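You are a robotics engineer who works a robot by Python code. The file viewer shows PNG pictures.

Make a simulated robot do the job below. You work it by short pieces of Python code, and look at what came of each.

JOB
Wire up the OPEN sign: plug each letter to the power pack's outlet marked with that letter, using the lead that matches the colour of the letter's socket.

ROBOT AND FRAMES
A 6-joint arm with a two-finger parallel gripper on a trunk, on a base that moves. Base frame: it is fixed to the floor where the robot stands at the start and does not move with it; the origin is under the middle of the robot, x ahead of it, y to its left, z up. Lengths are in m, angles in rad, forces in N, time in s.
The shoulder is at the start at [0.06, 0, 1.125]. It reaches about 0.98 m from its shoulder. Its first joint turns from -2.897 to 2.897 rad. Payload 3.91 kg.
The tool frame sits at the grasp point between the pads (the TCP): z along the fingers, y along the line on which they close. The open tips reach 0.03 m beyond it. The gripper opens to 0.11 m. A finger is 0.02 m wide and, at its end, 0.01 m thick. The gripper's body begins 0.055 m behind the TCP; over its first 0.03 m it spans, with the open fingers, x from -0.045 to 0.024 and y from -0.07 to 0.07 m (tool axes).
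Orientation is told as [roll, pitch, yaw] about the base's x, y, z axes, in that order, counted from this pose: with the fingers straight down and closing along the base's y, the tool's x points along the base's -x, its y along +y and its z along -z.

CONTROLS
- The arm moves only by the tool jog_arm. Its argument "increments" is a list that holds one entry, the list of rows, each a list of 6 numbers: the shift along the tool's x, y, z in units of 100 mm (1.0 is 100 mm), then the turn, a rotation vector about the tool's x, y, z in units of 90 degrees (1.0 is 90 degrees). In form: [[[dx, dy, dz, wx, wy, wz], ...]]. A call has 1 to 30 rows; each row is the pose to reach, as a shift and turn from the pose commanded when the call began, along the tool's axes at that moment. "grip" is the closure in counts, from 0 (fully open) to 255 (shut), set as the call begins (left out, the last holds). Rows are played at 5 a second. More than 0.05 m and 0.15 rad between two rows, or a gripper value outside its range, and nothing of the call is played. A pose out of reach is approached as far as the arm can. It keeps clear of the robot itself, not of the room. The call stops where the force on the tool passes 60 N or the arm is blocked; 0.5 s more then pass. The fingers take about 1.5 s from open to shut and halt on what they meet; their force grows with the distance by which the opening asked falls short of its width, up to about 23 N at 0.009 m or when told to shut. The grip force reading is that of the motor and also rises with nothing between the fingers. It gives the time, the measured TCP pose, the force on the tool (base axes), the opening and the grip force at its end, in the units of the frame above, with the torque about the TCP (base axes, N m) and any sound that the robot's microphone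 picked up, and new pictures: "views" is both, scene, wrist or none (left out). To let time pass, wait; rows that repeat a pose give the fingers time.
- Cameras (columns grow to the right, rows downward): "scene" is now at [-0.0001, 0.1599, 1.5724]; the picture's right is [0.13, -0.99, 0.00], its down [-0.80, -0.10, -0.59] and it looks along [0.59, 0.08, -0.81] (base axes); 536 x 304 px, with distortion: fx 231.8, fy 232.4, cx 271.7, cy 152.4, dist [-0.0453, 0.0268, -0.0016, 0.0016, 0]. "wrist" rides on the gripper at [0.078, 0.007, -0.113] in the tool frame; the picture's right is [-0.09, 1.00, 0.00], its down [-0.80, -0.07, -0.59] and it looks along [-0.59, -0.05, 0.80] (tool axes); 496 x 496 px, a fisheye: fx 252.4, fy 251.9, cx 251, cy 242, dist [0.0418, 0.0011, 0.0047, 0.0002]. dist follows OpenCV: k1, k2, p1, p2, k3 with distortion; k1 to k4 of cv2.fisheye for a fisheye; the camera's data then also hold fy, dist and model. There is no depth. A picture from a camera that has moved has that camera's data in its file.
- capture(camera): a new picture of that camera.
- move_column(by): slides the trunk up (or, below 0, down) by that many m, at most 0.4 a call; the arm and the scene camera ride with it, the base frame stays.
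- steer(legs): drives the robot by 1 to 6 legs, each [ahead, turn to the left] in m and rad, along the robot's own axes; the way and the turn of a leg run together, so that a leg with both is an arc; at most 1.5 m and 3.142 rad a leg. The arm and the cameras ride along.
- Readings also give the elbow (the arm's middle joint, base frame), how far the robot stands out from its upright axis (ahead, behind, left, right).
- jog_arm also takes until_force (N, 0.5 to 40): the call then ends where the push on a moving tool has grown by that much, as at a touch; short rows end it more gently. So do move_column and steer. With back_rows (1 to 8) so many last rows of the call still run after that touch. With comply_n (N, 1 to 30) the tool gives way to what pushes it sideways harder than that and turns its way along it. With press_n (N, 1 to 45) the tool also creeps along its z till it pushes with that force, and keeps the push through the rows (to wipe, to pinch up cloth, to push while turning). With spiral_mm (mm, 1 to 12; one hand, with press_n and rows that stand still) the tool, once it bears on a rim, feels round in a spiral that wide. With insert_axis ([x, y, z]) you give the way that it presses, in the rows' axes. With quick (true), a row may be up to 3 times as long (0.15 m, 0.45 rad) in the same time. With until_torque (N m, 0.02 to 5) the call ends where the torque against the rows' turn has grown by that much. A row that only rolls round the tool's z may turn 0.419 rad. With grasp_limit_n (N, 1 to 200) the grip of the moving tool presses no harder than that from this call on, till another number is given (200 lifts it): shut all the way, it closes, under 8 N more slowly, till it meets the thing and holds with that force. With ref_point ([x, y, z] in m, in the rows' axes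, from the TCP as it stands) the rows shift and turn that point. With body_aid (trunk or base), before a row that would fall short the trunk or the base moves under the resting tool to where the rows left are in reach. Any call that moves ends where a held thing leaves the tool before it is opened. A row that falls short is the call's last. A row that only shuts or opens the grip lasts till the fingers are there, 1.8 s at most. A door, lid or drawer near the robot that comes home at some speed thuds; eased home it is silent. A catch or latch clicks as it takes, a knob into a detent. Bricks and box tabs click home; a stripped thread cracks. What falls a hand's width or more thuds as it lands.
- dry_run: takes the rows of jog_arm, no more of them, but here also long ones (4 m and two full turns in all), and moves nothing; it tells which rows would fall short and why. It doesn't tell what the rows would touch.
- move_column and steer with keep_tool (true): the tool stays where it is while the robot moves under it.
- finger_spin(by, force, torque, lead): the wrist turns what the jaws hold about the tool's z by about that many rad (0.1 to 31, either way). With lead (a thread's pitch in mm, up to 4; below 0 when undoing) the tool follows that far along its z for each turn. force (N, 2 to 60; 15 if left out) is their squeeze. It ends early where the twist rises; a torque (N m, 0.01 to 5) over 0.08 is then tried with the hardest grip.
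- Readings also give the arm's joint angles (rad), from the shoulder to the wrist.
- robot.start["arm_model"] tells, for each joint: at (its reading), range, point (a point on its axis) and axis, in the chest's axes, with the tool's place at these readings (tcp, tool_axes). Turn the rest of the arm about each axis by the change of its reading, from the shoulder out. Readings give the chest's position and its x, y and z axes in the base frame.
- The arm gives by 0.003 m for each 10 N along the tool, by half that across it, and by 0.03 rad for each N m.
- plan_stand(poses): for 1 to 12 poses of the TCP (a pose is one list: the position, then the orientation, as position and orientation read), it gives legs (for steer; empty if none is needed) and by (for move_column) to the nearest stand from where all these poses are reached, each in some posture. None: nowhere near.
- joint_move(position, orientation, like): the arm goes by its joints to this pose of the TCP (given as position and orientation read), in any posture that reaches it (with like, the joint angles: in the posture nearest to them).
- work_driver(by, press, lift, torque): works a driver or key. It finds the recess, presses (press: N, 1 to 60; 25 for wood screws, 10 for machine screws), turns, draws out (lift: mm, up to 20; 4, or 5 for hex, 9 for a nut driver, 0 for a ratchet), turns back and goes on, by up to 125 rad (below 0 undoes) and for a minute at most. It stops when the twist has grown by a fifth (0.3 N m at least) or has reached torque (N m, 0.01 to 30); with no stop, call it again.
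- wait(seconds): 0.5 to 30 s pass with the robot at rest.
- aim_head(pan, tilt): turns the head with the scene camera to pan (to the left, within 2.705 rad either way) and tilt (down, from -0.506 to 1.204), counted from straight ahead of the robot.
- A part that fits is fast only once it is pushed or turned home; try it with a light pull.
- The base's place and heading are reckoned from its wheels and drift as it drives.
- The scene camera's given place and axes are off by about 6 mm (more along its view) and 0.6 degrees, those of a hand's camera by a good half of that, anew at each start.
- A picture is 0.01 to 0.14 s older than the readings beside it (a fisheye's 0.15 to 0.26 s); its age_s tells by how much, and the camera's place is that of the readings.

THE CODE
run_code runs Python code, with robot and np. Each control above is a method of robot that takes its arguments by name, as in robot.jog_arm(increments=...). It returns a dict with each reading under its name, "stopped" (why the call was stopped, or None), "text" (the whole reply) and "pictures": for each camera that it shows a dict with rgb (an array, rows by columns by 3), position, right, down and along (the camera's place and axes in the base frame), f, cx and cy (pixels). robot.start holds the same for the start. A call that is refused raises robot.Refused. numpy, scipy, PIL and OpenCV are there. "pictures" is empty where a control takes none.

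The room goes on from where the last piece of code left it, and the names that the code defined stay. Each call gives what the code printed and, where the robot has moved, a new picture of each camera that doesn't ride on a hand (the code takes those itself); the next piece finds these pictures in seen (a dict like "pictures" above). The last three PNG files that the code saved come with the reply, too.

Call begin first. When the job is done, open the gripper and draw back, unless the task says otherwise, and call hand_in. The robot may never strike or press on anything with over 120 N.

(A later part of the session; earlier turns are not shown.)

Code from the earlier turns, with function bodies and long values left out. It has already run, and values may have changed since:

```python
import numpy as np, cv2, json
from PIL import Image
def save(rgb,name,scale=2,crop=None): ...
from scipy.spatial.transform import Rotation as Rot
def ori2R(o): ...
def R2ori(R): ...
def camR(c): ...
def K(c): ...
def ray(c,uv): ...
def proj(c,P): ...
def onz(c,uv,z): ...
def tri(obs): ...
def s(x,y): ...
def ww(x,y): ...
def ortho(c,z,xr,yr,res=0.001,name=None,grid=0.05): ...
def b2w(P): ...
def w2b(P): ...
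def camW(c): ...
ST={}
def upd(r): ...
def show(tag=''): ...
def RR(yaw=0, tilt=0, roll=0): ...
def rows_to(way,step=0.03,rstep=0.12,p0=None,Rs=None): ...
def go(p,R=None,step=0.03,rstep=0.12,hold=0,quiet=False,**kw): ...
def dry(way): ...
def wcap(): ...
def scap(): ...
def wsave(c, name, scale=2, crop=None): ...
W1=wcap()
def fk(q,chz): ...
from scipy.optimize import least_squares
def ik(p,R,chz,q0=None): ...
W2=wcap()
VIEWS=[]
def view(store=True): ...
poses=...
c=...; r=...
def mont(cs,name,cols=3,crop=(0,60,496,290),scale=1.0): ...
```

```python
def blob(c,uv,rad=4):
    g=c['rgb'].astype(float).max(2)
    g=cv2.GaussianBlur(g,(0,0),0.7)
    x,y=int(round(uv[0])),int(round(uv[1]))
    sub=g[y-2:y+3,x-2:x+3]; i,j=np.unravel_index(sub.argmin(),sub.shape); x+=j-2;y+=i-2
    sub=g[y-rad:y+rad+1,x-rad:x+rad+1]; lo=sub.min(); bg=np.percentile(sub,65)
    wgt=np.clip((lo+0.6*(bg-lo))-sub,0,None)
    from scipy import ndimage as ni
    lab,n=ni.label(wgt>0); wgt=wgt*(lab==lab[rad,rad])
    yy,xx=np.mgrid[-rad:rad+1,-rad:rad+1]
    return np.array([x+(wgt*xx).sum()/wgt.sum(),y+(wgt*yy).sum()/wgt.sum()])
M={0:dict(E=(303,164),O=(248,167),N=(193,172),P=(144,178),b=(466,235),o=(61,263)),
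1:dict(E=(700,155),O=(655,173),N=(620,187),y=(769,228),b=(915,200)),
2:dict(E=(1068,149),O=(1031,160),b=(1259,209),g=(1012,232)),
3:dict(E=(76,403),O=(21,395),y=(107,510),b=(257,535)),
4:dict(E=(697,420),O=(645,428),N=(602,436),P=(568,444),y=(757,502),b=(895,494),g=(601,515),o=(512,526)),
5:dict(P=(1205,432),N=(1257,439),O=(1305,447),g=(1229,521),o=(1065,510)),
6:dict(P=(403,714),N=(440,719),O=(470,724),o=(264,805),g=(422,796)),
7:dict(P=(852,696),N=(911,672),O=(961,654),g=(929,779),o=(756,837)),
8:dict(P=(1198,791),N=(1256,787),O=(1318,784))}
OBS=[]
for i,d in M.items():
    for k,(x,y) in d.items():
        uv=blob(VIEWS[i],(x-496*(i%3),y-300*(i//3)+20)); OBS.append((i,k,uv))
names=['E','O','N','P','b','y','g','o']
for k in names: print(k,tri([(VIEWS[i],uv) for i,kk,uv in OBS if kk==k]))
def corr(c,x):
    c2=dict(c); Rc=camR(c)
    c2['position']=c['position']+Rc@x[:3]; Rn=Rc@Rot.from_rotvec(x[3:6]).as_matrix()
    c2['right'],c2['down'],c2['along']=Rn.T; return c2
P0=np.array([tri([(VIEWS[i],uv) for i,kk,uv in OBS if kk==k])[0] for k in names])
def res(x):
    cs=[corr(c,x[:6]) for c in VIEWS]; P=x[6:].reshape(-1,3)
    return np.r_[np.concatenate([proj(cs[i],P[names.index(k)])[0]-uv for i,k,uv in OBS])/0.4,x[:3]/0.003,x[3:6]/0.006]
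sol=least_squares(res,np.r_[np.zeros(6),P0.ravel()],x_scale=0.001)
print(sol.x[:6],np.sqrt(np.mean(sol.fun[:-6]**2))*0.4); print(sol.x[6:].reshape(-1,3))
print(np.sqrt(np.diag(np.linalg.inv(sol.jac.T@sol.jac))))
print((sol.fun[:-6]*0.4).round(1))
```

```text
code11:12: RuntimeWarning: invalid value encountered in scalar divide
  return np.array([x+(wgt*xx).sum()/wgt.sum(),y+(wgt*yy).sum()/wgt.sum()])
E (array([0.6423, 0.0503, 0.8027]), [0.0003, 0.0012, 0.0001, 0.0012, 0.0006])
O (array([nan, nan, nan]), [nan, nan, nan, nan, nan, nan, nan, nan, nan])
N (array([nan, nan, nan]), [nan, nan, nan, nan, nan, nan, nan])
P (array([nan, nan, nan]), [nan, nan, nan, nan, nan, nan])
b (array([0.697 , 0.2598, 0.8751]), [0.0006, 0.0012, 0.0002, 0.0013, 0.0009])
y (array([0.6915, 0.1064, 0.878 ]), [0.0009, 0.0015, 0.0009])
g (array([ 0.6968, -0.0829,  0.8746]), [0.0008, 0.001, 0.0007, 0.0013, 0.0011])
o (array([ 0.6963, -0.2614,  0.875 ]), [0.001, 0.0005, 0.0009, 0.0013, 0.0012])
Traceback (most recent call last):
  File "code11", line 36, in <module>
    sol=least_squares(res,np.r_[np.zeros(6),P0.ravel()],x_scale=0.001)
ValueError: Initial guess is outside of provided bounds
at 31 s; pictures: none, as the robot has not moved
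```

```python
from scipy import ndimage as ni
def blob(c,uv,rad=4,srch=2):
    g=c['rgb'].astype(float).max(2)
    g=cv2.GaussianBlur(g,(0,0),0.7)
    x,y=int(round(uv[0])),int(round(uv[1]))
    sub=g[y-srch:y+srch+1,x-srch:x+srch+1]; i,j=np.unravel_index(sub.argmin(),sub.shape); x+=j-srch;y+=i-srch
    sub=g[y-rad:y+rad+1,x-rad:x+rad+1]; lo=g[y,x]; bg=np.percentile(sub,70)
    wgt=np.clip((lo+0.55*(bg-lo))-sub,0,None)
    lab,n=ni.label(wgt>0); wgt=wgt*(lab==lab[rad,rad])
    yy,xx=np.mgrid[-rad:rad+1,-rad:rad+1]
    return np.array([x+(wgt*xx).sum()/wgt.sum(),y+(wgt*yy).sum()/wgt.sum()])
OBS=[];tiles=[]
for i,d in M.items():
    for k,(x,y) in d.items():
        u0=(x-496*(i%3),y-300*(i//3)+20)
        uv=blob(VIEWS[i],u0)
        t=cv2.resize(VIEWS[i]['rgb'][u0[1]-10:u0[1]+11,u0[0]-10:u0[0]+11],None,fx=6,fy=6,interpolation=cv2.INTER_CUBIC)
        if np.isfinite(uv).all():
            OBS.append((i,k,uv)); cv2.drawMarker(t,tuple(int(round(v)) for v in (uv-u0+10.5)*6),(255,0,255),cv2.MARKER_CROSS,8)
        cv2.putText(t,f'{i}{k}',(2,14),0,0.5,(0,255,255),1); tiles.append(t)
while len(tiles)%9: tiles.append(tiles[0]*0)
Image.fromarray(np.vstack([np.hstack(tiles[i:i+9]) for i in range(0,len(tiles),9)])).save('a.png')
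P0=np.array([tri([(VIEWS[i],uv) for i,kk,uv in OBS if kk==k])[0] for k in names])
sol=least_squares(res,np.r_[np.zeros(6),P0.ravel()],x_scale=0.001,loss='soft_l1')
print(sol.x[:6],np.sqrt(np.mean(sol.fun[:-6]**2))*0.4); print(sol.x[6:].reshape(-1,3))
print(np.sqrt(np.diag(np.linalg.inv(sol.jac.T@sol.jac))))
for (i,k,uv),e in zip(OBS,(sol.fun[:-6]*0.4).round(1).reshape(-1,2)): print(i,k,e,end='; ')
```

```text
[-0.0005 -0.0058 -0.0011 -0.0078  0.0014  0.0004] 2.133978738231865
[[ 0.6404  0.0505  0.7991]
 [ 0.641  -0.0061  0.7986]
 [ 0.6414 -0.0624  0.798 ]
 [ 0.6417 -0.1185  0.7971]
 [ 0.6944  0.2598  0.8723]
 [ 0.6897  0.1062  0.8747]
 [ 0.6947 -0.0824  0.8716]
 [ 0.6939 -0.2611  0.8721]]
[0.0006 0.0029 0.0016 0.0028 0.002  0.0009 0.0007 0.0006 0.0034 0.0006 0.0006 0.0033 0.001  0.0006 0.0035 0.0009 0.0006 0.0035 0.0009 0.0007 0.0034
 0.0026 0.0007 0.0036 0.0008 0.0008 0.0035 0.0009 0.0007 0.0034]
0 E [0.1 0.2]; 0 O [-0.8  0.2]; 0 N [-0.9  0.2]; 0 P [-0.5 -0.3]; 0 b [-0.2  0.5]; 0 o [-0.3 -0.4]; 1 E [ 0.7 -0.5]; 1 O [ 0.7 -0.4]; 1 N [  2.7 -11.3]; 1 y [ 0.1 -0.1]; 1 b [ 0.1 -0.5]; 2 E [-0. -0.]; 2 O [ 0.3 -0.1]; 2 b [-0.1  0. ]; 2 g [ 0.7 -0. ]; 3 E [-0.1 -0.3]; 3 O [-0.  -0.1]; 3 y [-0.1 -0.5]; 3 b [ 0.  -0.5]; 4 E [-0.4  0.4]; 4 O [-0.9  0.7]; 4 N [-0.6  0.7]; 4 P [-0.1  0.4]; 4 y [0.1 0.9]; 4 b [0.2 0.9]; 4 g [-0.4  0.5]; 4 o [-0.3  0.4]; 5 P [ 1.  -0.4]; 5 N [ 1.1 -0. ]; 5 O [1.5 0.1]; 5 g [ 0.8 -0.4]; 5 o [ 0.9 -0.3]; 6 P [-6.8  1.5]; 6 N [-4.3 -9. ]; 6 O [-4.1 -9.3]; 6 o [-0.2  1.5]; 6 g [0.  1.5]; 7 P [-0.  -0.2]; 7 N [ 0.2 -0.2]; 7 O [ 0.8 -0.5]; 7 g [-0.4 -0.2]; 7 o [ 0.2 -0.1]; 8 P [0.3 0.2]; 8 N [0.1 0.7]; 8 O [-0.2  0.8];
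at 31 s; pictures: a.png
```

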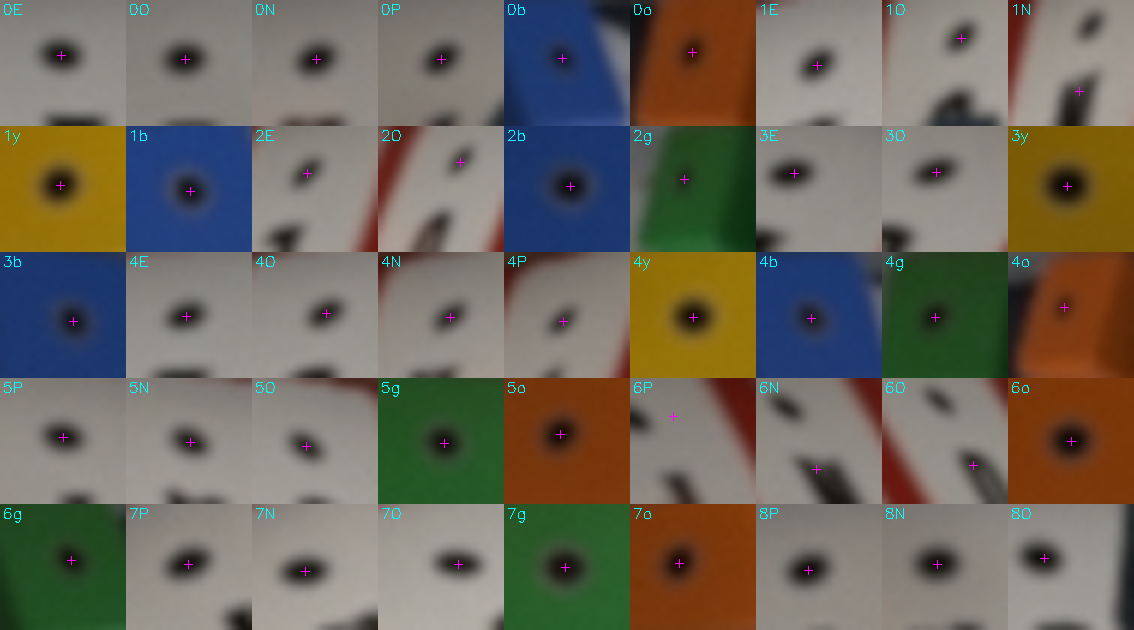

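```python
bad={(1,'N'),(6,'P'),(6,'N'),(6,'O')}
OBS=[o for o in OBS if (o[0],o[1]) not in bad]
HP=dict(zip(names,sol.x[6:].reshape(-1,3))); CX=sol.x[:6].copy()
poses=[([0.60,-0.03,0.90],RR(0,0)),([0.59,-0.03,0.87],RR(0,20,25)),([0.59,-0.03,0.87],RR(0,20,-25)),([0.59,-0.03,0.88],RR(0,42)),([0.60,0.02,0.86],RR(0,20)),([0.60,-0.09,0.86],RR(0,20)),([0.60,-0.09,0.93],RR(0,20)),([0.65,-0.085,0.925],RR(0,20)),([0.65,-0.26,0.925],RR(0,20)),([0.65,0.105,0.925],RR(0,20)),([0.65,0.26,0.925],RR(0,20))]
n0=len(VIEWS)
for pp,R in poses[:4]:
    r=go(pp,R)
    if r['stopped']: break
    c=view()
mont(VIEWS[n0:],'a.png',2,(0,20,496,320),1.3)
```

```text
t 32.4 p [ 0.6    -0.0303  0.8997] rpy [-0.1  0.3  0.1] F [ 0.4 -0.2 -0.7] T [ 0.02 -0.01  0.02] w 0.1101 ff 0.1 q [ 0.05  0.39  0.    1.6  -0.    1.16 -0.05] stop None ["joints allow a turn about the tool's z of: [2.967, -2.967]"]
 t 34.2 p [ 0.5915 -0.0285  0.8701] rpy [ 25.  -20.1  -0.3] F [-0.5 -0.9 -1. ] T [-0.04  0.    0.  ] w 0.1101 ff 0.2 q [ 0.24  0.32  0.    1.89  0.71  0.84 -0.77] stop None ["joints allow a turn about the tool's z of: [3.665, -2.094]"]
 t 36.8 p [ 0.5891 -0.031   0.8709] rpy [-25.2 -20.1   0.2] F [0.3 0.6 0.9] T [ 0.04 -0.01 -0.01] w 0.1101 ff 0.2 q [-0.13  0.29  0.    1.93 -0.73  0.77  0.7 ] stop None ["joints allow a turn about the tool's z of: [2.269, -3.665]"]
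 t 39.0 p [ 0.59   -0.0296  0.8807] rpy [ -0.4 -41.9  -0. ] F [ 0.6 -0.2  0.4] T [-0.    0.01  0.01] w 0.1101 ff 0.1 q [ 0.07  0.14  0.    2.17  0.4   0.1  -0.44] stop None ["joints allow a turn about the tool's z of: [3.665, -2.618]"]
at 39 s; pictures: scene, a.png
```

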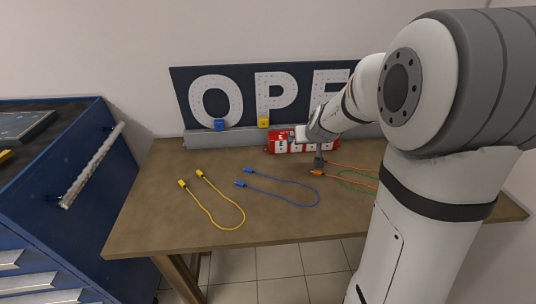

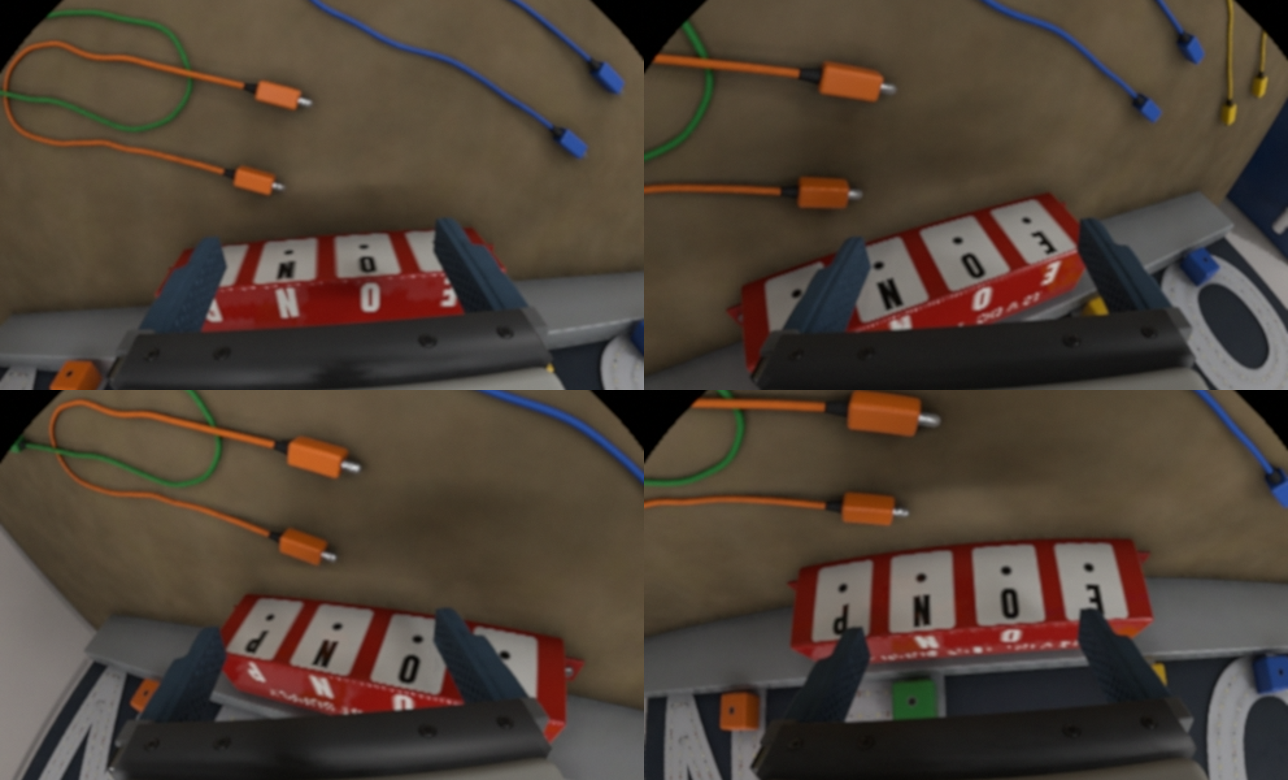

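```python
for pp,R in poses[4:]:
    r=go(pp,R,quiet=True)
    if r['stopped']: break
    c=view()
def autoobs(i0):
    tiles=[]
    for i in range(i0,len(VIEWS)):
        c=corr(VIEWS[i],CX)
        for k in names:
            u0=proj(c,HP[k])[0]
            o_,d_=ray(c,u0)
            if not(15<u0[0]<480 and 15<u0[1]<268) or d_[0]<0.55: continue
            uv=blob(c,u0,4,3)
            if not np.isfinite(uv).all(): continue
            g=c['rgb'].astype(float).max(2); x,y=int(round(uv[0])),int(round(uv[1]))
            ring=[g[int(round(y+6*np.sin(a))),int(round(x+6*np.cos(a)))] for a in np.linspace(0,6.28,12)]
            ok=np.linalg.norm(uv-u0)<3.5 and g[y,x]<0.55*min(ring) and min(ring)>0.6*max(ring)
            if ok: OBS.append((i,k,uv))
            t=cv2.resize(c['rgb'][y-10:y+11,x-10:x+11],None,fx=5,fy=5,interpolation=cv2.INTER_CUBIC)
            cv2.drawMarker(t,tuple(int(round(v)) for v in (uv-[x,y]+10.5)*5),(255,0,255) if ok else (0,0,0),cv2.MARKER_CROSS,8)
            cv2.putText(t,f'{i}{k}{"" if ok else " X"}',(2,14),0,0.5,(0,255,255),1); tiles.append(t)
    while len(tiles)%10: tiles.append(tiles[0]*0)
    Image.fromarray(np.vstack([np.hstack(tiles[i:i+10]) for i in range(0,len(tiles),10)])).save('a.png')
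autoobs(n0)
def fit():
    global CX,HP
    nv=len(VIEWS)
    def res(x):
        N=x[30:].reshape(nv,6)
        cs=[corr(c,x[:6]+N[i]) for i,c in enumerate(VIEWS)]; P=x[6:30].reshape(-1,3)
        return np.r_[np.concatenate([proj(cs[i],P[names.index(k)])[0]-uv for i,k,uv in OBS])/0.25,x[:3]/0.003,x[3:6]/0.006,(N/([0.0004]*3+[0.002]*3)).ravel()]
    sol=least_squares(res,np.r_[CX,np.array([HP[k] for k in names]).ravel(),np.zeros(6*nv)],x_scale=0.001,loss='soft_l1',max_nfev=25)
    CX=sol.x[:6].copy(); HP=dict(zip(names,sol.x[6:30].reshape(-1,3)))
    print(CX,'rms px',np.sqrt(np.mean(sol.fun[:2*len(OBS)]**2))*0.25, 'max',np.abs(sol.fun[:2*len(OBS)]).max()*.25); 
    for k in names: print(k,HP[k])
    print(np.sqrt(np.diag(np.linalg.inv(sol.jac.T@sol.jac)))[:30]); print('nuis std',sol.x[30:].reshape(nv,6).std(0))
fit()
mont(VIEWS[-7:],'b.png',3,(0,20,496,320),1.0)
```

```text
[-0.0005  0.0019 -0.0041 -0.0069  0.0029  0.0014] rms px 0.07889936698858552 max 0.31193179753074673
E [0.6427 0.0497 0.8054]
O [ 0.6422 -0.0064  0.8058]
N [ 0.6422 -0.0625  0.8056]
P [ 0.642  -0.1186  0.8056]
b [0.6968 0.2611 0.8795]
y [0.6955 0.1056 0.88  ]
g [ 0.695  -0.0824  0.8799]
o [ 0.6941 -0.2609  0.8803]
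[0.0007 0.0011 0.0008 0.0029 0.0017 0.0013 0.0008 0.0008 0.001  0.0008 0.0008 0.001  0.0008 0.0008 0.001  0.0009 0.0008 0.001  0.0011 0.0009 0.0011
 0.0014 0.0008 0.0012 0.0009 0.0008 0.001  0.001  0.0008 0.0011]
nuis std [0.0003 0.0002 0.0002 0.0014 0.0014 0.0006]
at 54 s; pictures: scene, a.png, b.png
```

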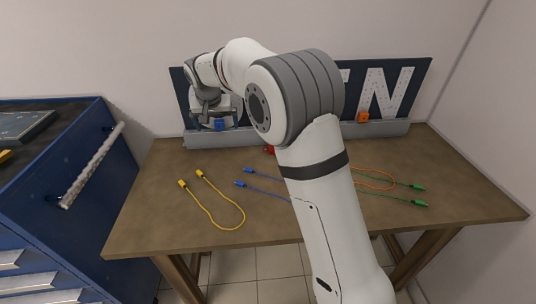

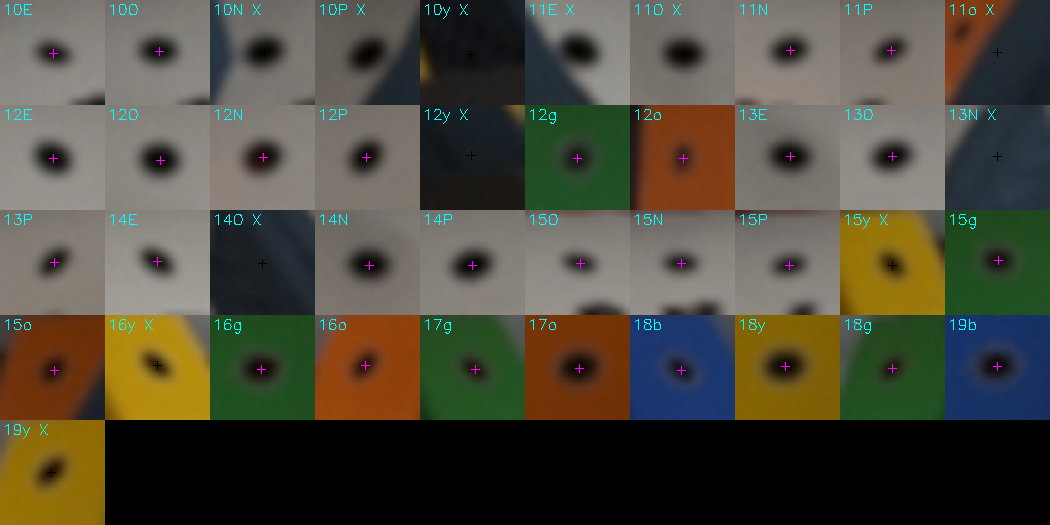

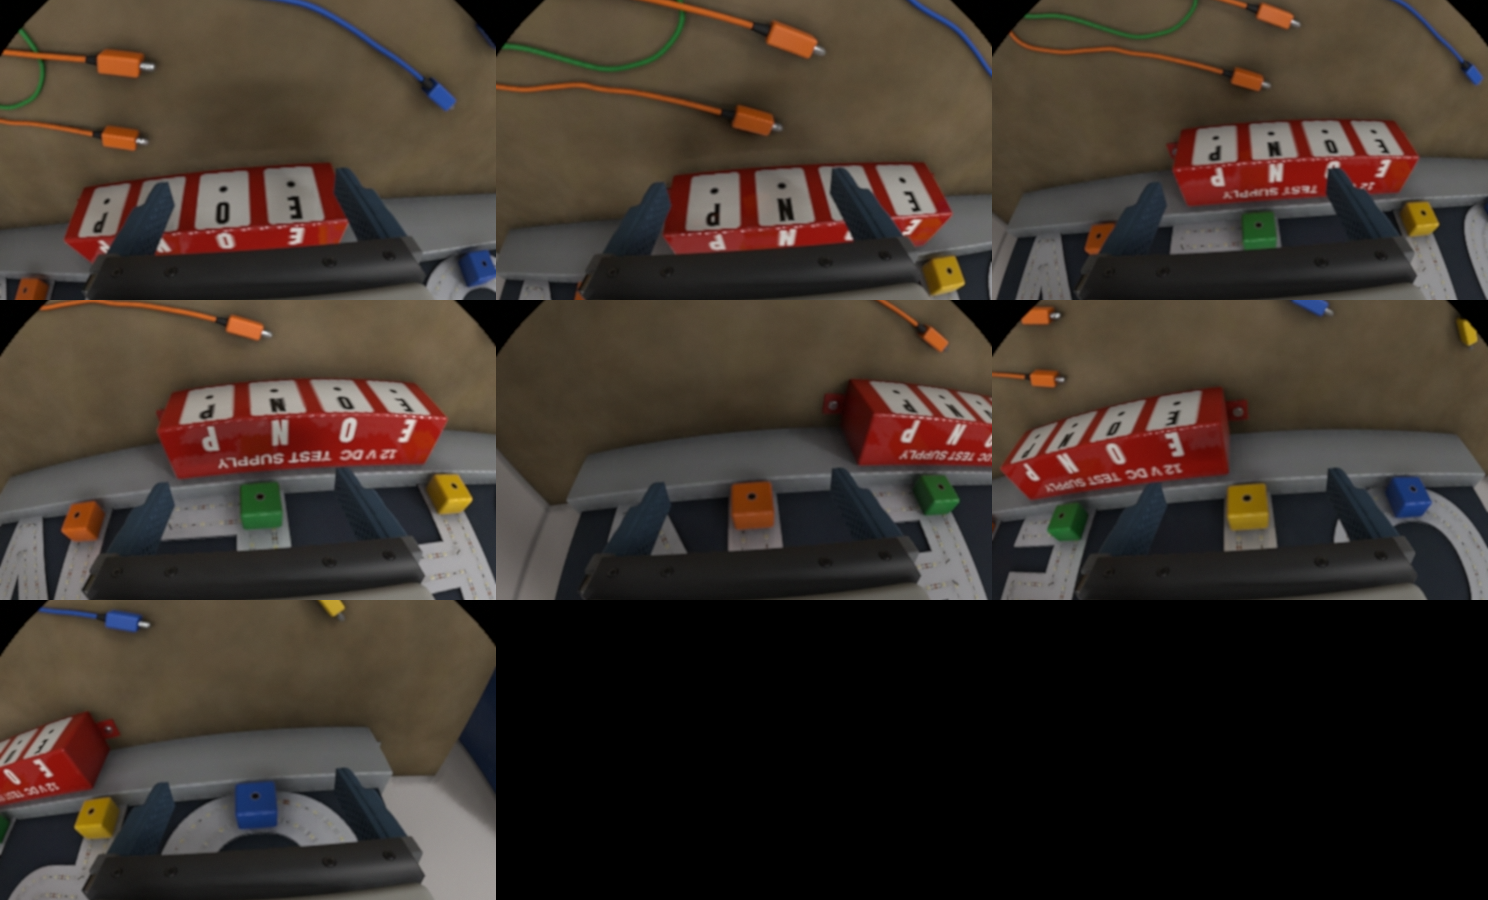

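```python
def cv_(store=False):
    return corr(view(store),CX)
def zoom(c,P,half=40,scale=6,pts=None,lab=''):
    u=proj(c,P)[0] if len(P)==3 else np.array(P); x,y=int(round(u[0]))-half,int(round(u[1]))-half
    im=np.array(Image.fromarray(c['rgb']).crop((x,y,x+2*half,y+2*half)).resize((2*half*scale,)*2,Image.BICUBIC))
    for v in range((x//10+1)*10,x+2*half,10):
        X=int((v-x+.5)*scale); cv2.line(im,(X,0),(X,6),(255,255,255),1); cv2.putText(im,str(v),(X-12,18),0,0.35,(255,255,255),1)
    for v in range((y//10+1)*10,y+2*half,10):
        Y=int((v-y+.5)*scale); cv2.line(im,(0,Y),(6,Y),(255,255,255),1); cv2.putText(im,str(v),(8,Y+4),0,0.35,(255,255,255),1)
    if pts is not None:
        for q in proj(c,np.array(pts)): cv2.drawMarker(im,(int((q[0]-x+.5)*scale),int((q[1]-y+.5)*scale)),(255,0,255),cv2.MARKER_CROSS,7)
    if lab: cv2.putText(im,lab,(30,im.shape[0]-8),0,0.5,(0,255,255),1)
    return im
def grid(ims,name,cols=3):
    ims=list(ims)
    while len(ims)%cols: ims.append(ims[0]*0)
    Image.fromarray(np.vstack([np.hstack(ims[i:i+cols]) for i in range(0,len(ims),cols)])).save(name)
grid([zoom(corr(VIEWS[i],CX),np.array([0.535,-0.06,0.783])) for i in (10,11,12,13,14,8)],'a.png')
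go([0.55,0.0,0.93],RR(0,15),quiet=True)
go([0.52,-0.24,0.87],RR(0,5))
c=cv_(); wsave(c,'b.png',3,(0,0,496,300))
```

```text
t 58.4 p [ 0.5212 -0.2414  0.8699] rpy [ 0.3 -4.9  0.2] F [-0.1 -0.5  0.9] T [-0.03 -0.01  0.03] w 0.1101 ff 0.1 q [ 0.5   0.33  0.    1.78  0.06  0.96 -0.53] stop None ["joints allow a turn about the tool's z of: [3.491, -2.443]"]
at 59 s; pictures: scene, a.png, b.png
```

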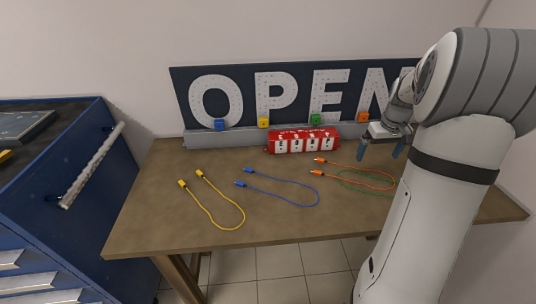

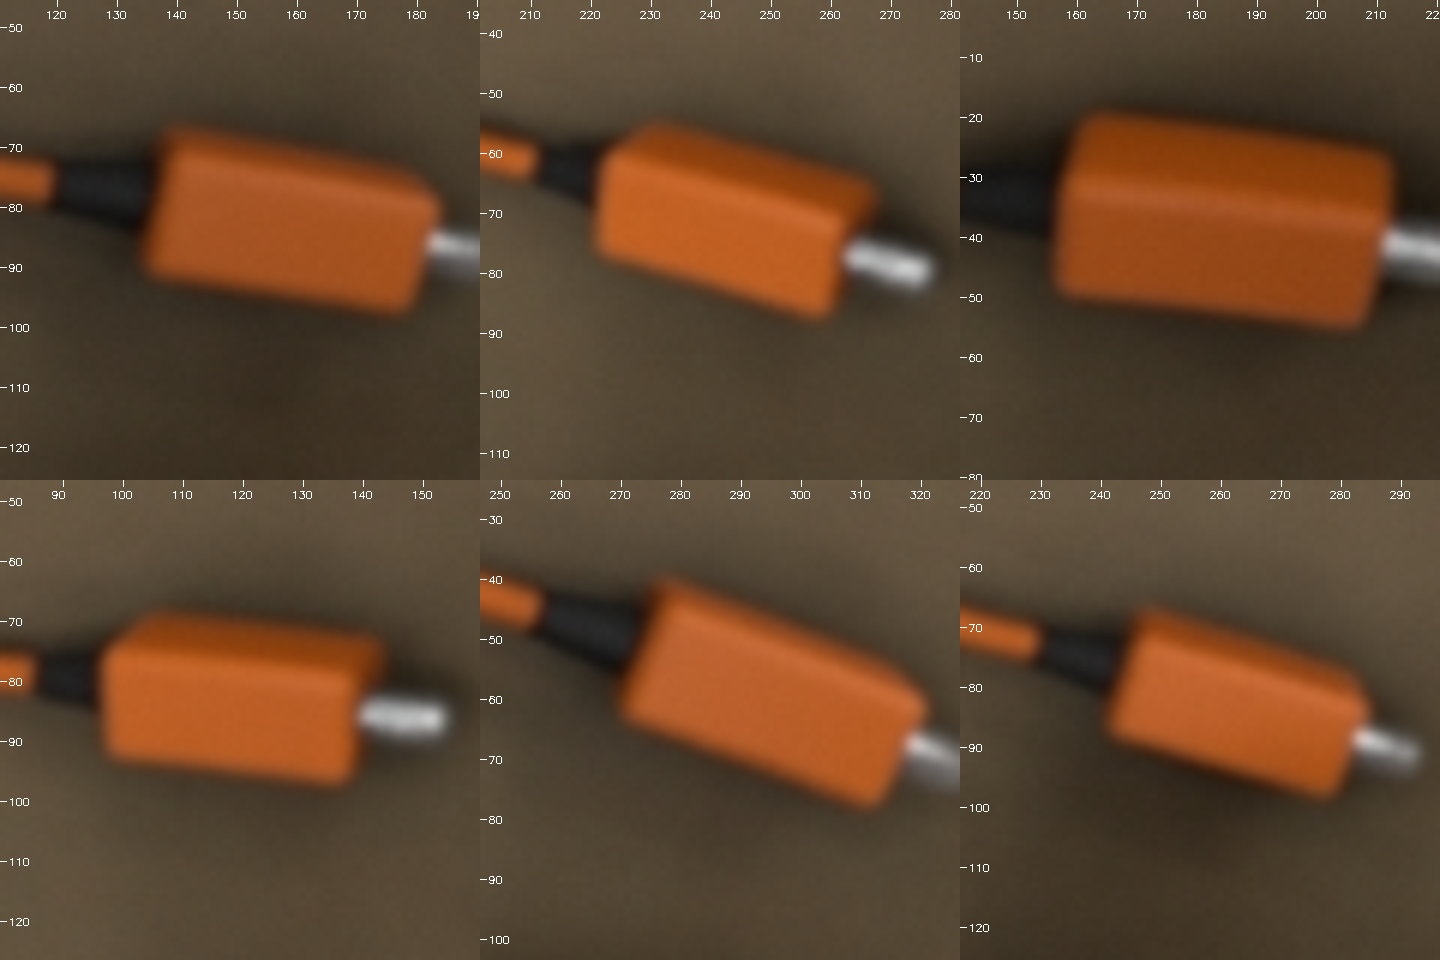

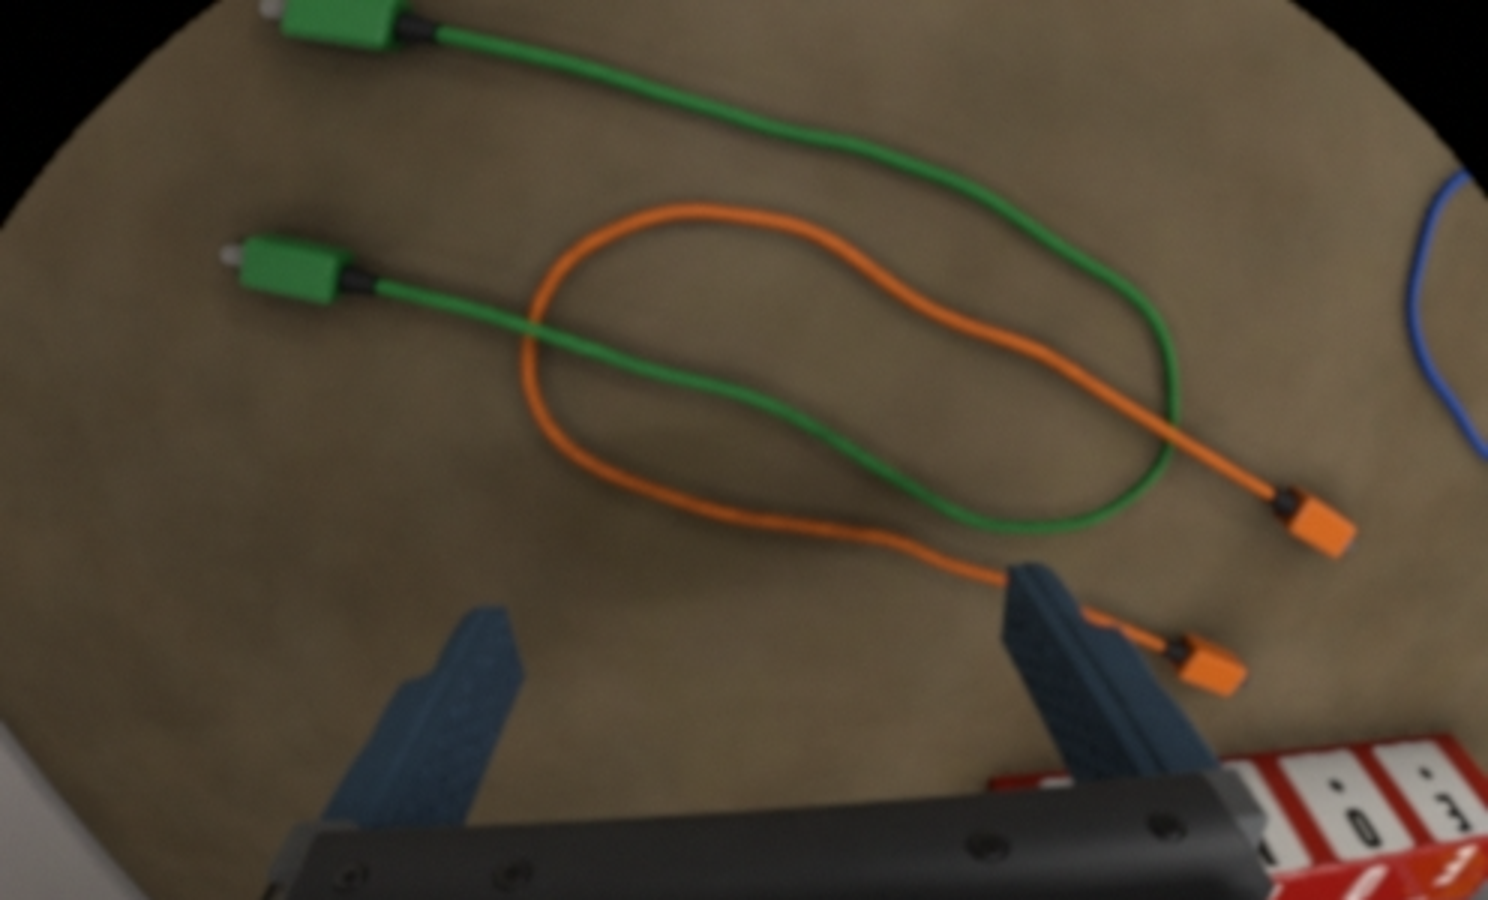

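```python
def score(c,col):
    a=c['rgb'].astype(float); r,g,b=a[...,0],a[...,1],a[...,2]; s_=r+g+b+30
    return {'o':(r-g)/s_-0.17,'b':(b-r)/s_-0.10,'g':(g-r)/s_-0.08,'y':(np.minimum(r,g*1.25)-b)/s_-0.29}[col]
def contour(c,col,P,rad=0.03):
    sc=score(c,col); up=3
    u=proj(c,P)[0]; d=np.linalg.norm(P-c['position']); h=int(252*rad/d)+4
    x0,y0=max(0,int(u[0])-h),max(0,int(u[1])-h)
    sub=cv2.resize(sc[y0:int(u[1])+h,x0:int(u[0])+h],None,fx=up,fy=up,interpolation=cv2.INTER_CUBIC)
    m=(sub>0).astype(np.uint8); k=int(252*0.008/d*up)|1
    op=cv2.morphologyEx(m,cv2.MORPH_OPEN,cv2.getStructuringElement(cv2.MORPH_ELLIPSE,(k,k)))
    lab,n=ni.label(op); cu=(u-[x0,y0]+.5)*up
    cm=np.array(ni.center_of_mass(op,lab,range(1,n+1)))[:,::-1]; j=np.argmin(np.linalg.norm(cm-cu,axis=1))+1
    mm=cv2.dilate((lab==j).astype(np.uint8),np.ones((5,5),np.uint8))*m
    cn=max(cv2.findContours(mm,cv2.RETR_EXTERNAL,cv2.CHAIN_APPROX_NONE)[0],key=len)[::3,0].astype(float)
    return (cn+.5)/up-.5+[x0,y0]
SG=np.array([[i,j,k] for i in(-1,1) for j in(-1,1) for k in(-1,1)])*.5
def boxpts(P,Rp,dim): return P+(SG*dim)@Rp.T
def hulld(c,pts,cn):
    uv=proj(c,pts); h=cv2.convexHull(uv.astype(np.float32),returnPoints=False,clockwise=False)[:,0]; H=uv[h]
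    e=np.roll(H,-1,0)-H; n=np.stack([e[:,1],-e[:,0]],1); n/=np.linalg.norm(n,axis=1)[:,None]+1e-9
    if ((H.mean(0)-H[0])@n[0])>0: n=-n
    return ((cn[:,None,:]-H[None])*n[None]).sum(2).max(1)
def Rz(a): return Rot.from_euler('z',a,degrees=True).as_matrix()
cs=[corr(VIEWS[i],CX) for i in (0,8,9,10,11,12,13,14)]
cns=[contour(c,'o',np.array([0.535,-0.06,0.783])) for c in cs]
def f(x): return np.concatenate([hulld(c,boxpts(x[:3],Rz(x[3]*1000),x[4:7]),cn) for c,cn in zip(cs,cns)])
so=least_squares(f,[0.535,-0.06,0.783,0.065,0.03,0.016,0.014],x_scale=0.001,loss='soft_l1',f_scale=0.5)
print(so.x,np.sqrt(np.mean(so.fun**2)))
C=lambda i:corr(VIEWS[i],CX)
tip=tri([(C(11),(276.5,80)),(C(13),(153.5,86.3)),(C(8),(292.5,91.5))]);print(tip)
bt=tri([(C(10),(119.3,75.8)),(C(11),(211,61.5)),(C(13),(85.7,79)),(C(14),(256.5,45.5)),(C(8),(229.7,72.7))]);print(bt)
Rp=Rz(so.x[3]*1000); print((tip[0]-so.x[:3])@Rp,(bt[0]-so.x[:3])@Rp)
grid([zoom(c,so.x[:3],45,4,boxpts(so.x[:3],Rp,so.x[4:7])) for c in cs],'a.png',4)
```

```text
[ 0.5307 -0.0561  0.7869  0.0675  0.0271  0.0129  0.0119] 1.0786329374423531
(array([ 0.5386, -0.0351,  0.7875]), [0.0008, 0.0007, 0.0003])
(array([ 0.521 , -0.0773,  0.7883]), [0.0012, 0.001, 0.0006, 0.0002, 0.0001])
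[0.0224 0.0007 0.0005] [-0.0234  0.0008  0.0013]
at 59 s; pictures: a.png
```

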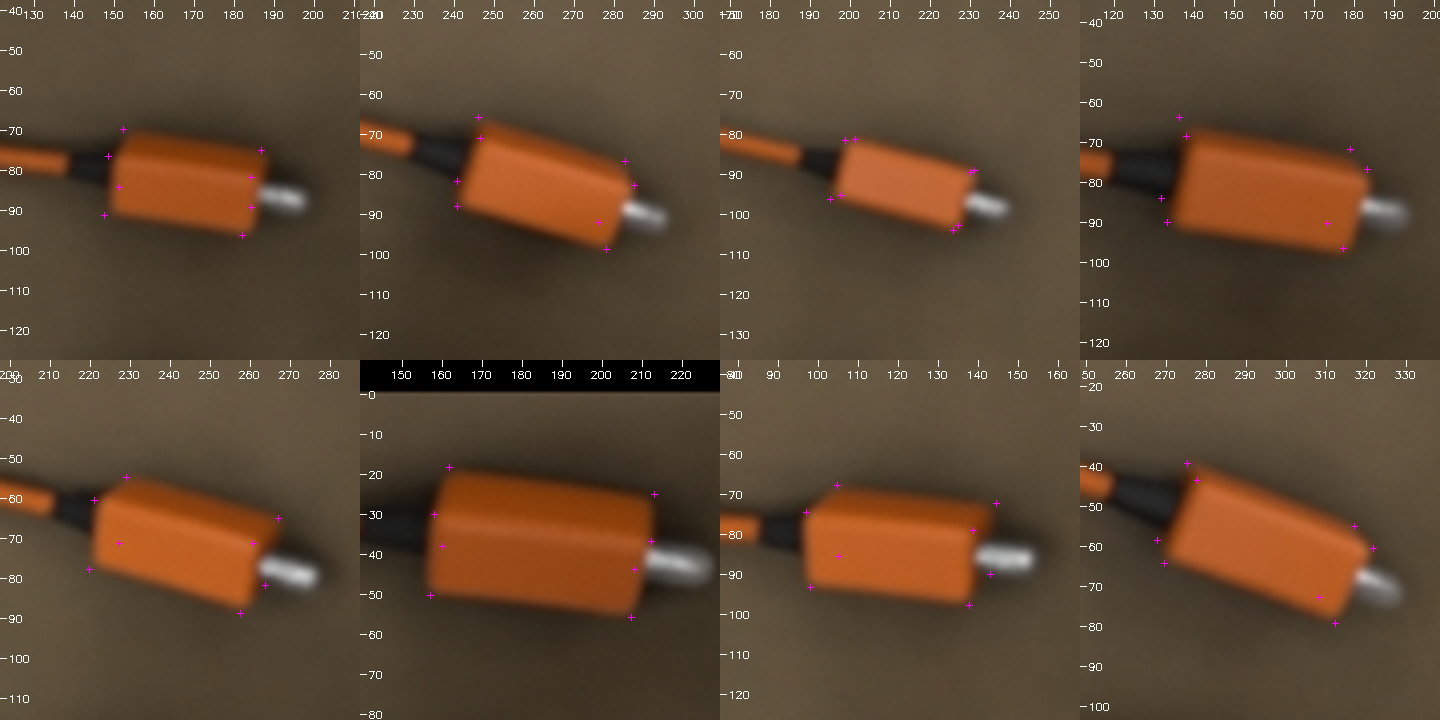

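```python
grid([zoom(C(i),HP[k]+[0.01,0,0.01],45,5) for i,k in((16,'g'),(17,'o'),(18,'y'),(16,'y'),(17,'g'),(19,'y'))],'a.png',3)
TILT=15
go([0.50,0.0,0.90],RR(0,TILT),grip=255,quiet=True)
go([0.60,0.09,0.83],RR(0,TILT),hold=2)
r=go([0.60,0.09,0.805],RR(0,TILT),step=0.0015,until_force=3)
c=cv_(); show(); wsave(c,'b.png',2,(0,0,496,300))
r=go([0.60,0.09,0.86],RR(0,TILT))
```

```text
t 62.8 p [0.6024 0.0912 0.8318] rpy [  0. -15.  -0.] F [-0.8 -1.  -0.5] T [-0.01  0.    0.04] w 0.0 ff 18.0 q [-0.19  0.37  0.    1.86 -0.08  0.66  0.24] stop None ['mean force: [0.16, 0.82, -0.15]', "joints allow a turn about the tool's z of: [2.793, -3.142]"]
 t 66.4 p [0.5989 0.0902 0.8115] rpy [  0. -15.  -0.] F [-0.6  0.4  1.2] T [0.02 0.01 0.01] w 0.0 ff 18.5 q [-0.19  0.39  0.    1.88 -0.08  0.61  0.25] stop stopped in row 16: the force on the tool changed by as much as was asked; the commanded pose now lies on the row's line, as far along as the tool got ["joints allow a turn about the tool's z of: [2.618, -3.142]", "stopped in row 16: the force on the tool changed by as much as was asked; the commanded pose now lies on the row's line, as far along as the tool got"]
 t 66.9 p [0.5989 0.0902 0.8115] rpy [  0. -15.  -0.] F [0.  0.1 0.8] T [-0.01  0.03 -0.01] w 0.0 ff 17.8 q [-0.19  0.39  0.    1.88 -0.08  0.61  0.25] stop None ['mean force: [-0.14, -0.65, 1.09]']
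 t 67.7 p [0.6004 0.0892 0.8599] rpy [  0. -15.  -0.] F [-0.1  0.  -0.1] T [-0.02  0.    0.  ] w 0.0 ff 18.4 q [-0.18  0.33  0.    1.83 -0.07  0.73  0.23] stop None ["joints allow a turn about the tool's z of: [2.793, -3.142]"]
at 68 s; pictures: scene, a.png, b.png
```

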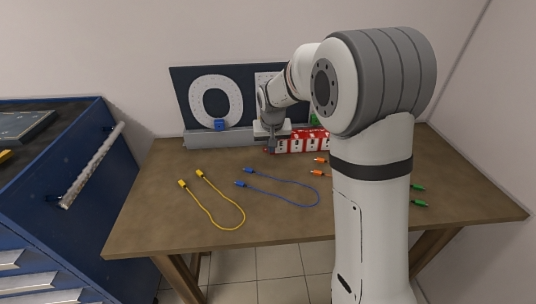

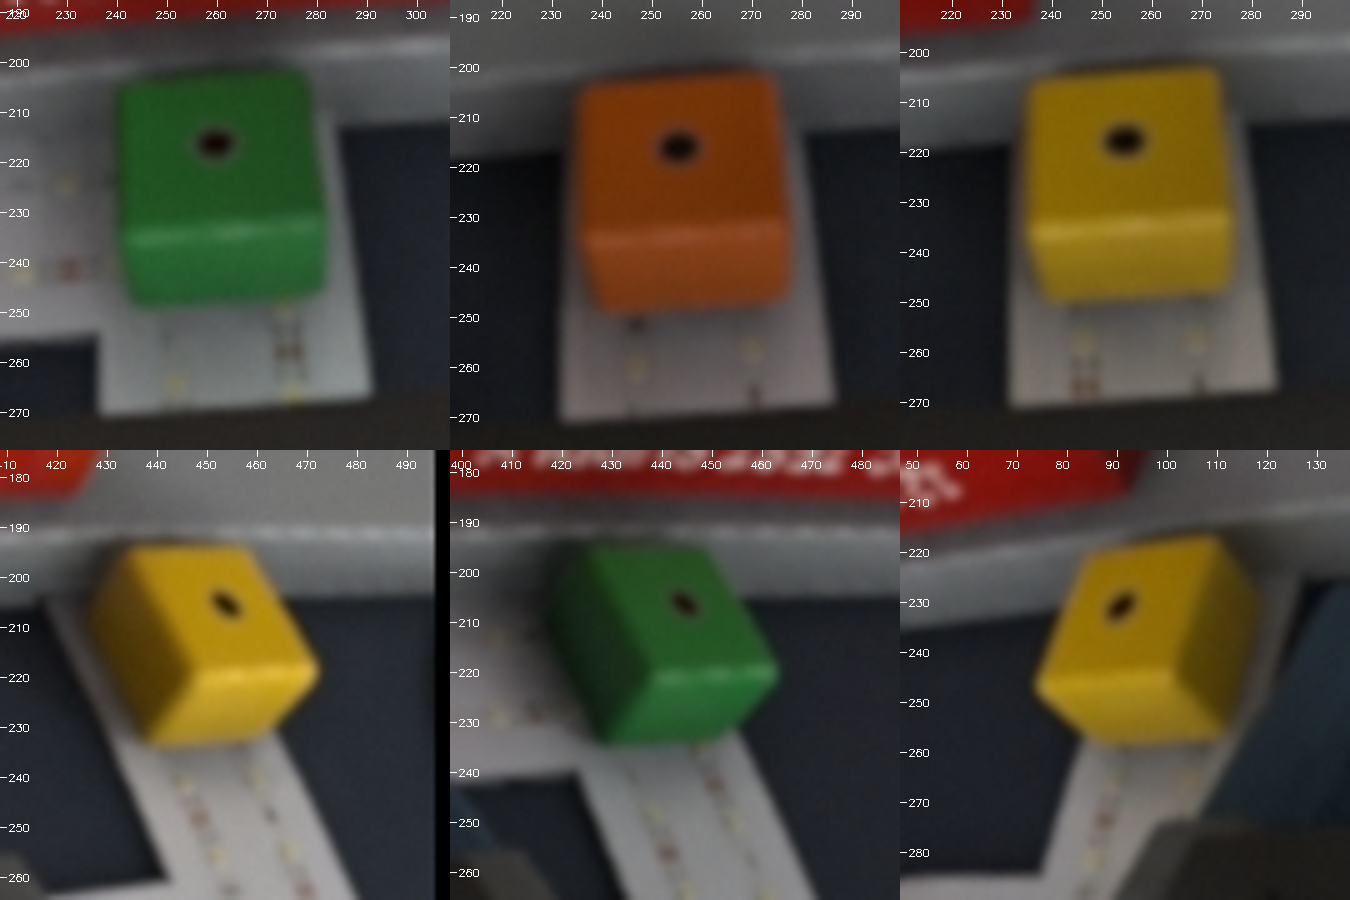

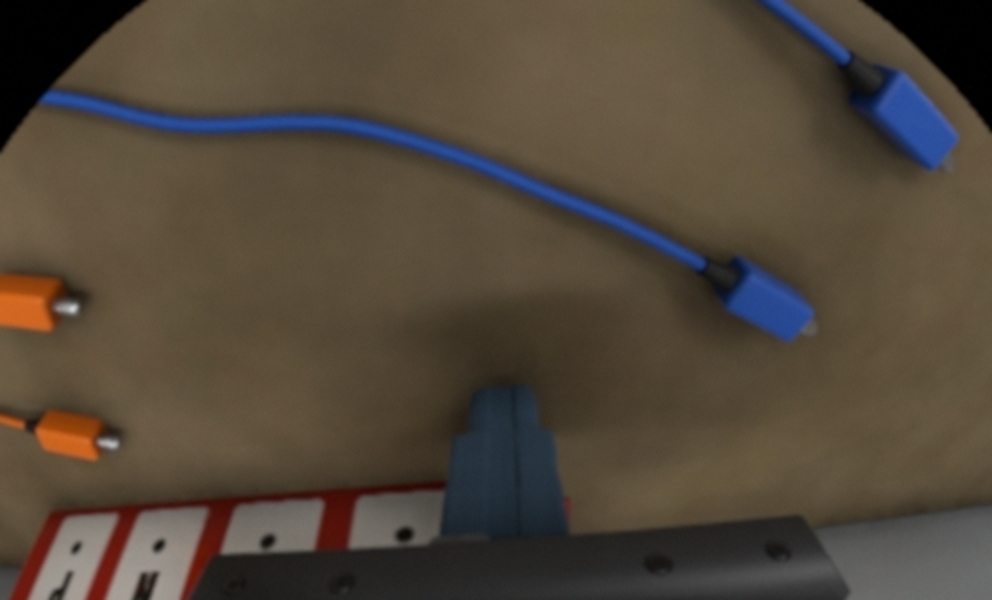

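```python
print('tip px',proj(c,[c['tp']+c['tR']@np.array(v) for v in([0.01,0,0.03],[0.01,0.01,0.03],[0.01,-0.01,0.03])]))
print('socket front top',tri([(C(16),(447,219)),(C(18),(234,236.5))]),'back top',tri([(C(16),(437.5,233.5)),(C(18),(238.5,250))]))
DIM=np.array([0.027,0.013,0.0125]); ZP=0.7870
def fitplug(cs,col,xy,yaw,freez=False,draw=True):
    P=np.array([xy[0],xy[1],ZP])
    cns=[contour(c,col,P) for c in cs]
    P[:2]=onz(cs[-1],cns[-1].mean(0),ZP)[:2]
    def f(x): return np.r_[np.concatenate([hulld(c,boxpts(np.array([x[0],x[1],x[3]]),Rz(x[2]*1000),DIM+x[4]),cn) for c,cn in zip(cs,cns)]),(x[3]-ZP)*(100 if freez else 1e6),x[4]*1000]
    so=least_squares(f,[P[0],P[1],yaw/1000,ZP,0],x_scale=0.001,loss='soft_l1',f_scale=0.5)
    P=np.array([so.x[0],so.x[1],so.x[3]]); yaw=so.x[2]*1000
    print('plug',col,P,'yaw %.1f'%yaw,'grow %.4f'%so.x[4],'rms %.2f'%np.sqrt(np.mean(so.fun**2)))
    if draw: grid([zoom(c,P,45,5,np.vstack([boxpts(P,Rz(yaw),DIM),P+Rz(yaw)@[0.0225,0,0],P+Rz(yaw)@[-0.0235,0,0]])) for c in cs],'a.png',len(cs))
    return P,yaw
def G(wd): return int(round(255*(1-wd/0.11)))
pb1=onz(c,(455,59),ZP); pb2=onz(c,(383,150),ZP); print(pb1,pb2)
def gpose(P,yaw,dz=0,back=0):
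    # TCP for a grasp: finger axis through the plug, 1.5 mm behind its middle
    zt=0.8130+dz
    off=(0.8130-ZP)*np.tan(np.radians(TILT))+0.0015+back
    q=np.array(P)-Rz(yaw)@[off,0,0]; q[2]=zt
    return q,RR(yaw,TILT)
go([0.54,0.14,0.87],RR(30,TILT),grip=G(0.045),quiet=True)
go(*gpose(pb1,62,0.045,-0.025),hold=1)
c1=cv_(); P,yaw=fitplug([c1],'b',pb1,62); wsave(c1,'b.png',2,(0,0,496,300))
```

```text
tip px [[251.1981 190.8003]
 [266.7606 189.5632]
 [235.7135 192.1436]]
socket front top (array([0.6984, 0.0888, 0.8943]), [0.0007, 0.0007]) back top (array([0.7201, 0.0899, 0.8948]), [0.0001, 0.0001])
[0.5082 0.1983 0.787 ] [0.5655 0.1683 0.787 ]
 t 70.7 p [0.5145 0.2151 0.8593] rpy [ -0.1 -14.8  61.9] F [-0.3  1.2 -0.3] T [-0.   -0.01 -0.04] w 0.0446 ff 0.0 q [-0.38  0.26  0.    1.94  0.24  0.76 -0.87] stop None ["joints allow a turn about the tool's z of: [3.84, -2.094]"]
plug b [0.508  0.1994 0.787 ] yaw 64.0 grow -0.0002 rms 0.89
at 71 s; pictures: scene, a.png, b.png
```

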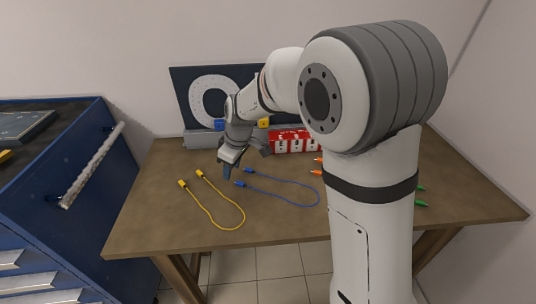

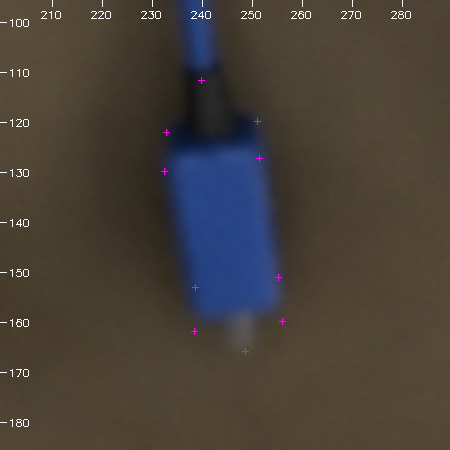

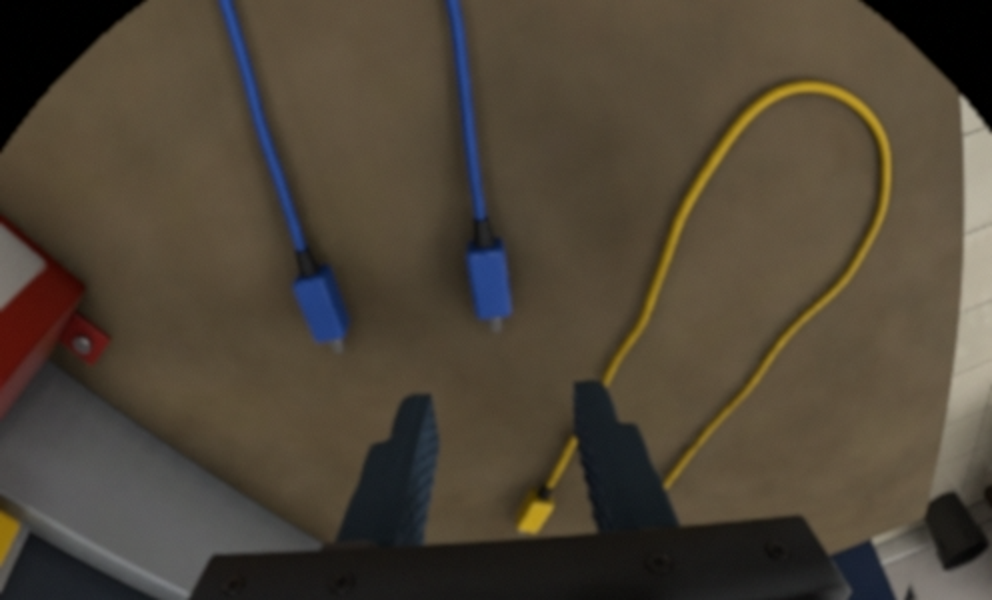

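```python
CMD={'p':ST['p'].copy(),'R':ST['R'].copy()}
def sync(g=1.0):
    CMD['p']=CMD['p']+g*(ST['p']-CMD['p'])
    CMD['R']=CMD['R']@Rot.from_rotvec(g*Rot.from_matrix(CMD['R'].T@ST['R']).as_rotvec()).as_matrix()
def path(way,step=0.03,rstep=0.12,hold=1,quiet=False,gain=0.25,**kw):
    way=[(np.array(p,float),R) for p,R in way]
    Rl=CMD['R']; w2=[]
    for p,R in way:
        Rl=Rl if R is None else R; w2.append((p,Rl))
    rows=rows_to(w2,step,rstep,CMD['p'],CMD['R']); rows+=[rows[-1]]*hold
    p0,Rs=CMD['p'].copy(),CMD['R'].copy()
    poses=[(p0+Rs@np.array(r[:3])/10,Rs@Rot.from_rotvec(np.array(r[3:])*np.pi/2).as_matrix()) for r in rows]
    while poses:
        ch,poses=poses[:30],poses[30:]
        p0,Rs=CMD['p'],CMD['R']
        rows=[[float(v) for v in np.r_[Rs.T@(p-p0)*10,Rot.from_matrix(Rs.T@R).as_rotvec()/(np.pi/2)]] for p,R in ch]
        r=upd(robot.jog_arm(increments=[rows],**kw))
        CMD['p'],CMD['R']=ch[-1][0].copy(),ch[-1][1].copy()
        if r['stopped']: sync(1.0); break
    if not r['stopped']:
        err=np.linalg.norm(ST['p']-CMD['p'])
        sync(1.0 if (err>0.006 or 'press_n' in kw) else gain)
    if not quiet or r['stopped']: show()
    return r
def go(p,R=None,**kw): return path([(p,R)],**kw)
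def grip(wd=None,n=4,**kw):
    return go(CMD['p'],None,hold=n,grip=255 if wd is None else G(wd),**kw)
def between(c):  # crop round the finger tips
    return zoom(c,np.array([252,185]),55,4)
go(*gpose(P,yaw,0.012),grip=G(0.032))
c2=cv_(); P,yaw=fitplug([c2],'b',P,yaw,draw=False)
q,R=gpose(P,yaw); go(q,R,step=0.004,until_force=4)
c3=cv_(); fitplug([c3],'b',P,yaw,draw=False)
grid([between(x) for x in(c2,c3)],'a.png',2)
```

```text
t 72.0 p [0.5049 0.1903 0.8244] rpy [  0.1 -15.4  64.4] F [-0.8 -0.4 -0.3] T [-0.   -0.02 -0.03] w 0.0316 ff 0.1 q [-0.33  0.27  0.    2.03  0.31  0.67 -1.02] stop None ["joints allow a turn about the tool's z of: [4.014, -1.92]"]
plug b [0.5088 0.2007 0.787 ] yaw 65.7 grow -0.0010 rms 1.52
 t 73.5 p [0.5052 0.1919 0.8138] rpy [  0.1 -15.2  65.5] F [-0.3 -0.1 -0.3] T [ 0.01 -0.    0.  ] w 0.0316 ff 0.1 q [-0.33  0.29  0.    2.04  0.32  0.65 -1.06] stop None ["joints allow a turn about the tool's z of: [4.014, -1.92]"]
plug b [0.5087 0.2014 0.787 ] yaw 65.7 grow -0.0007 rms 1.94
at 74 s; pictures: scene, a.png
```

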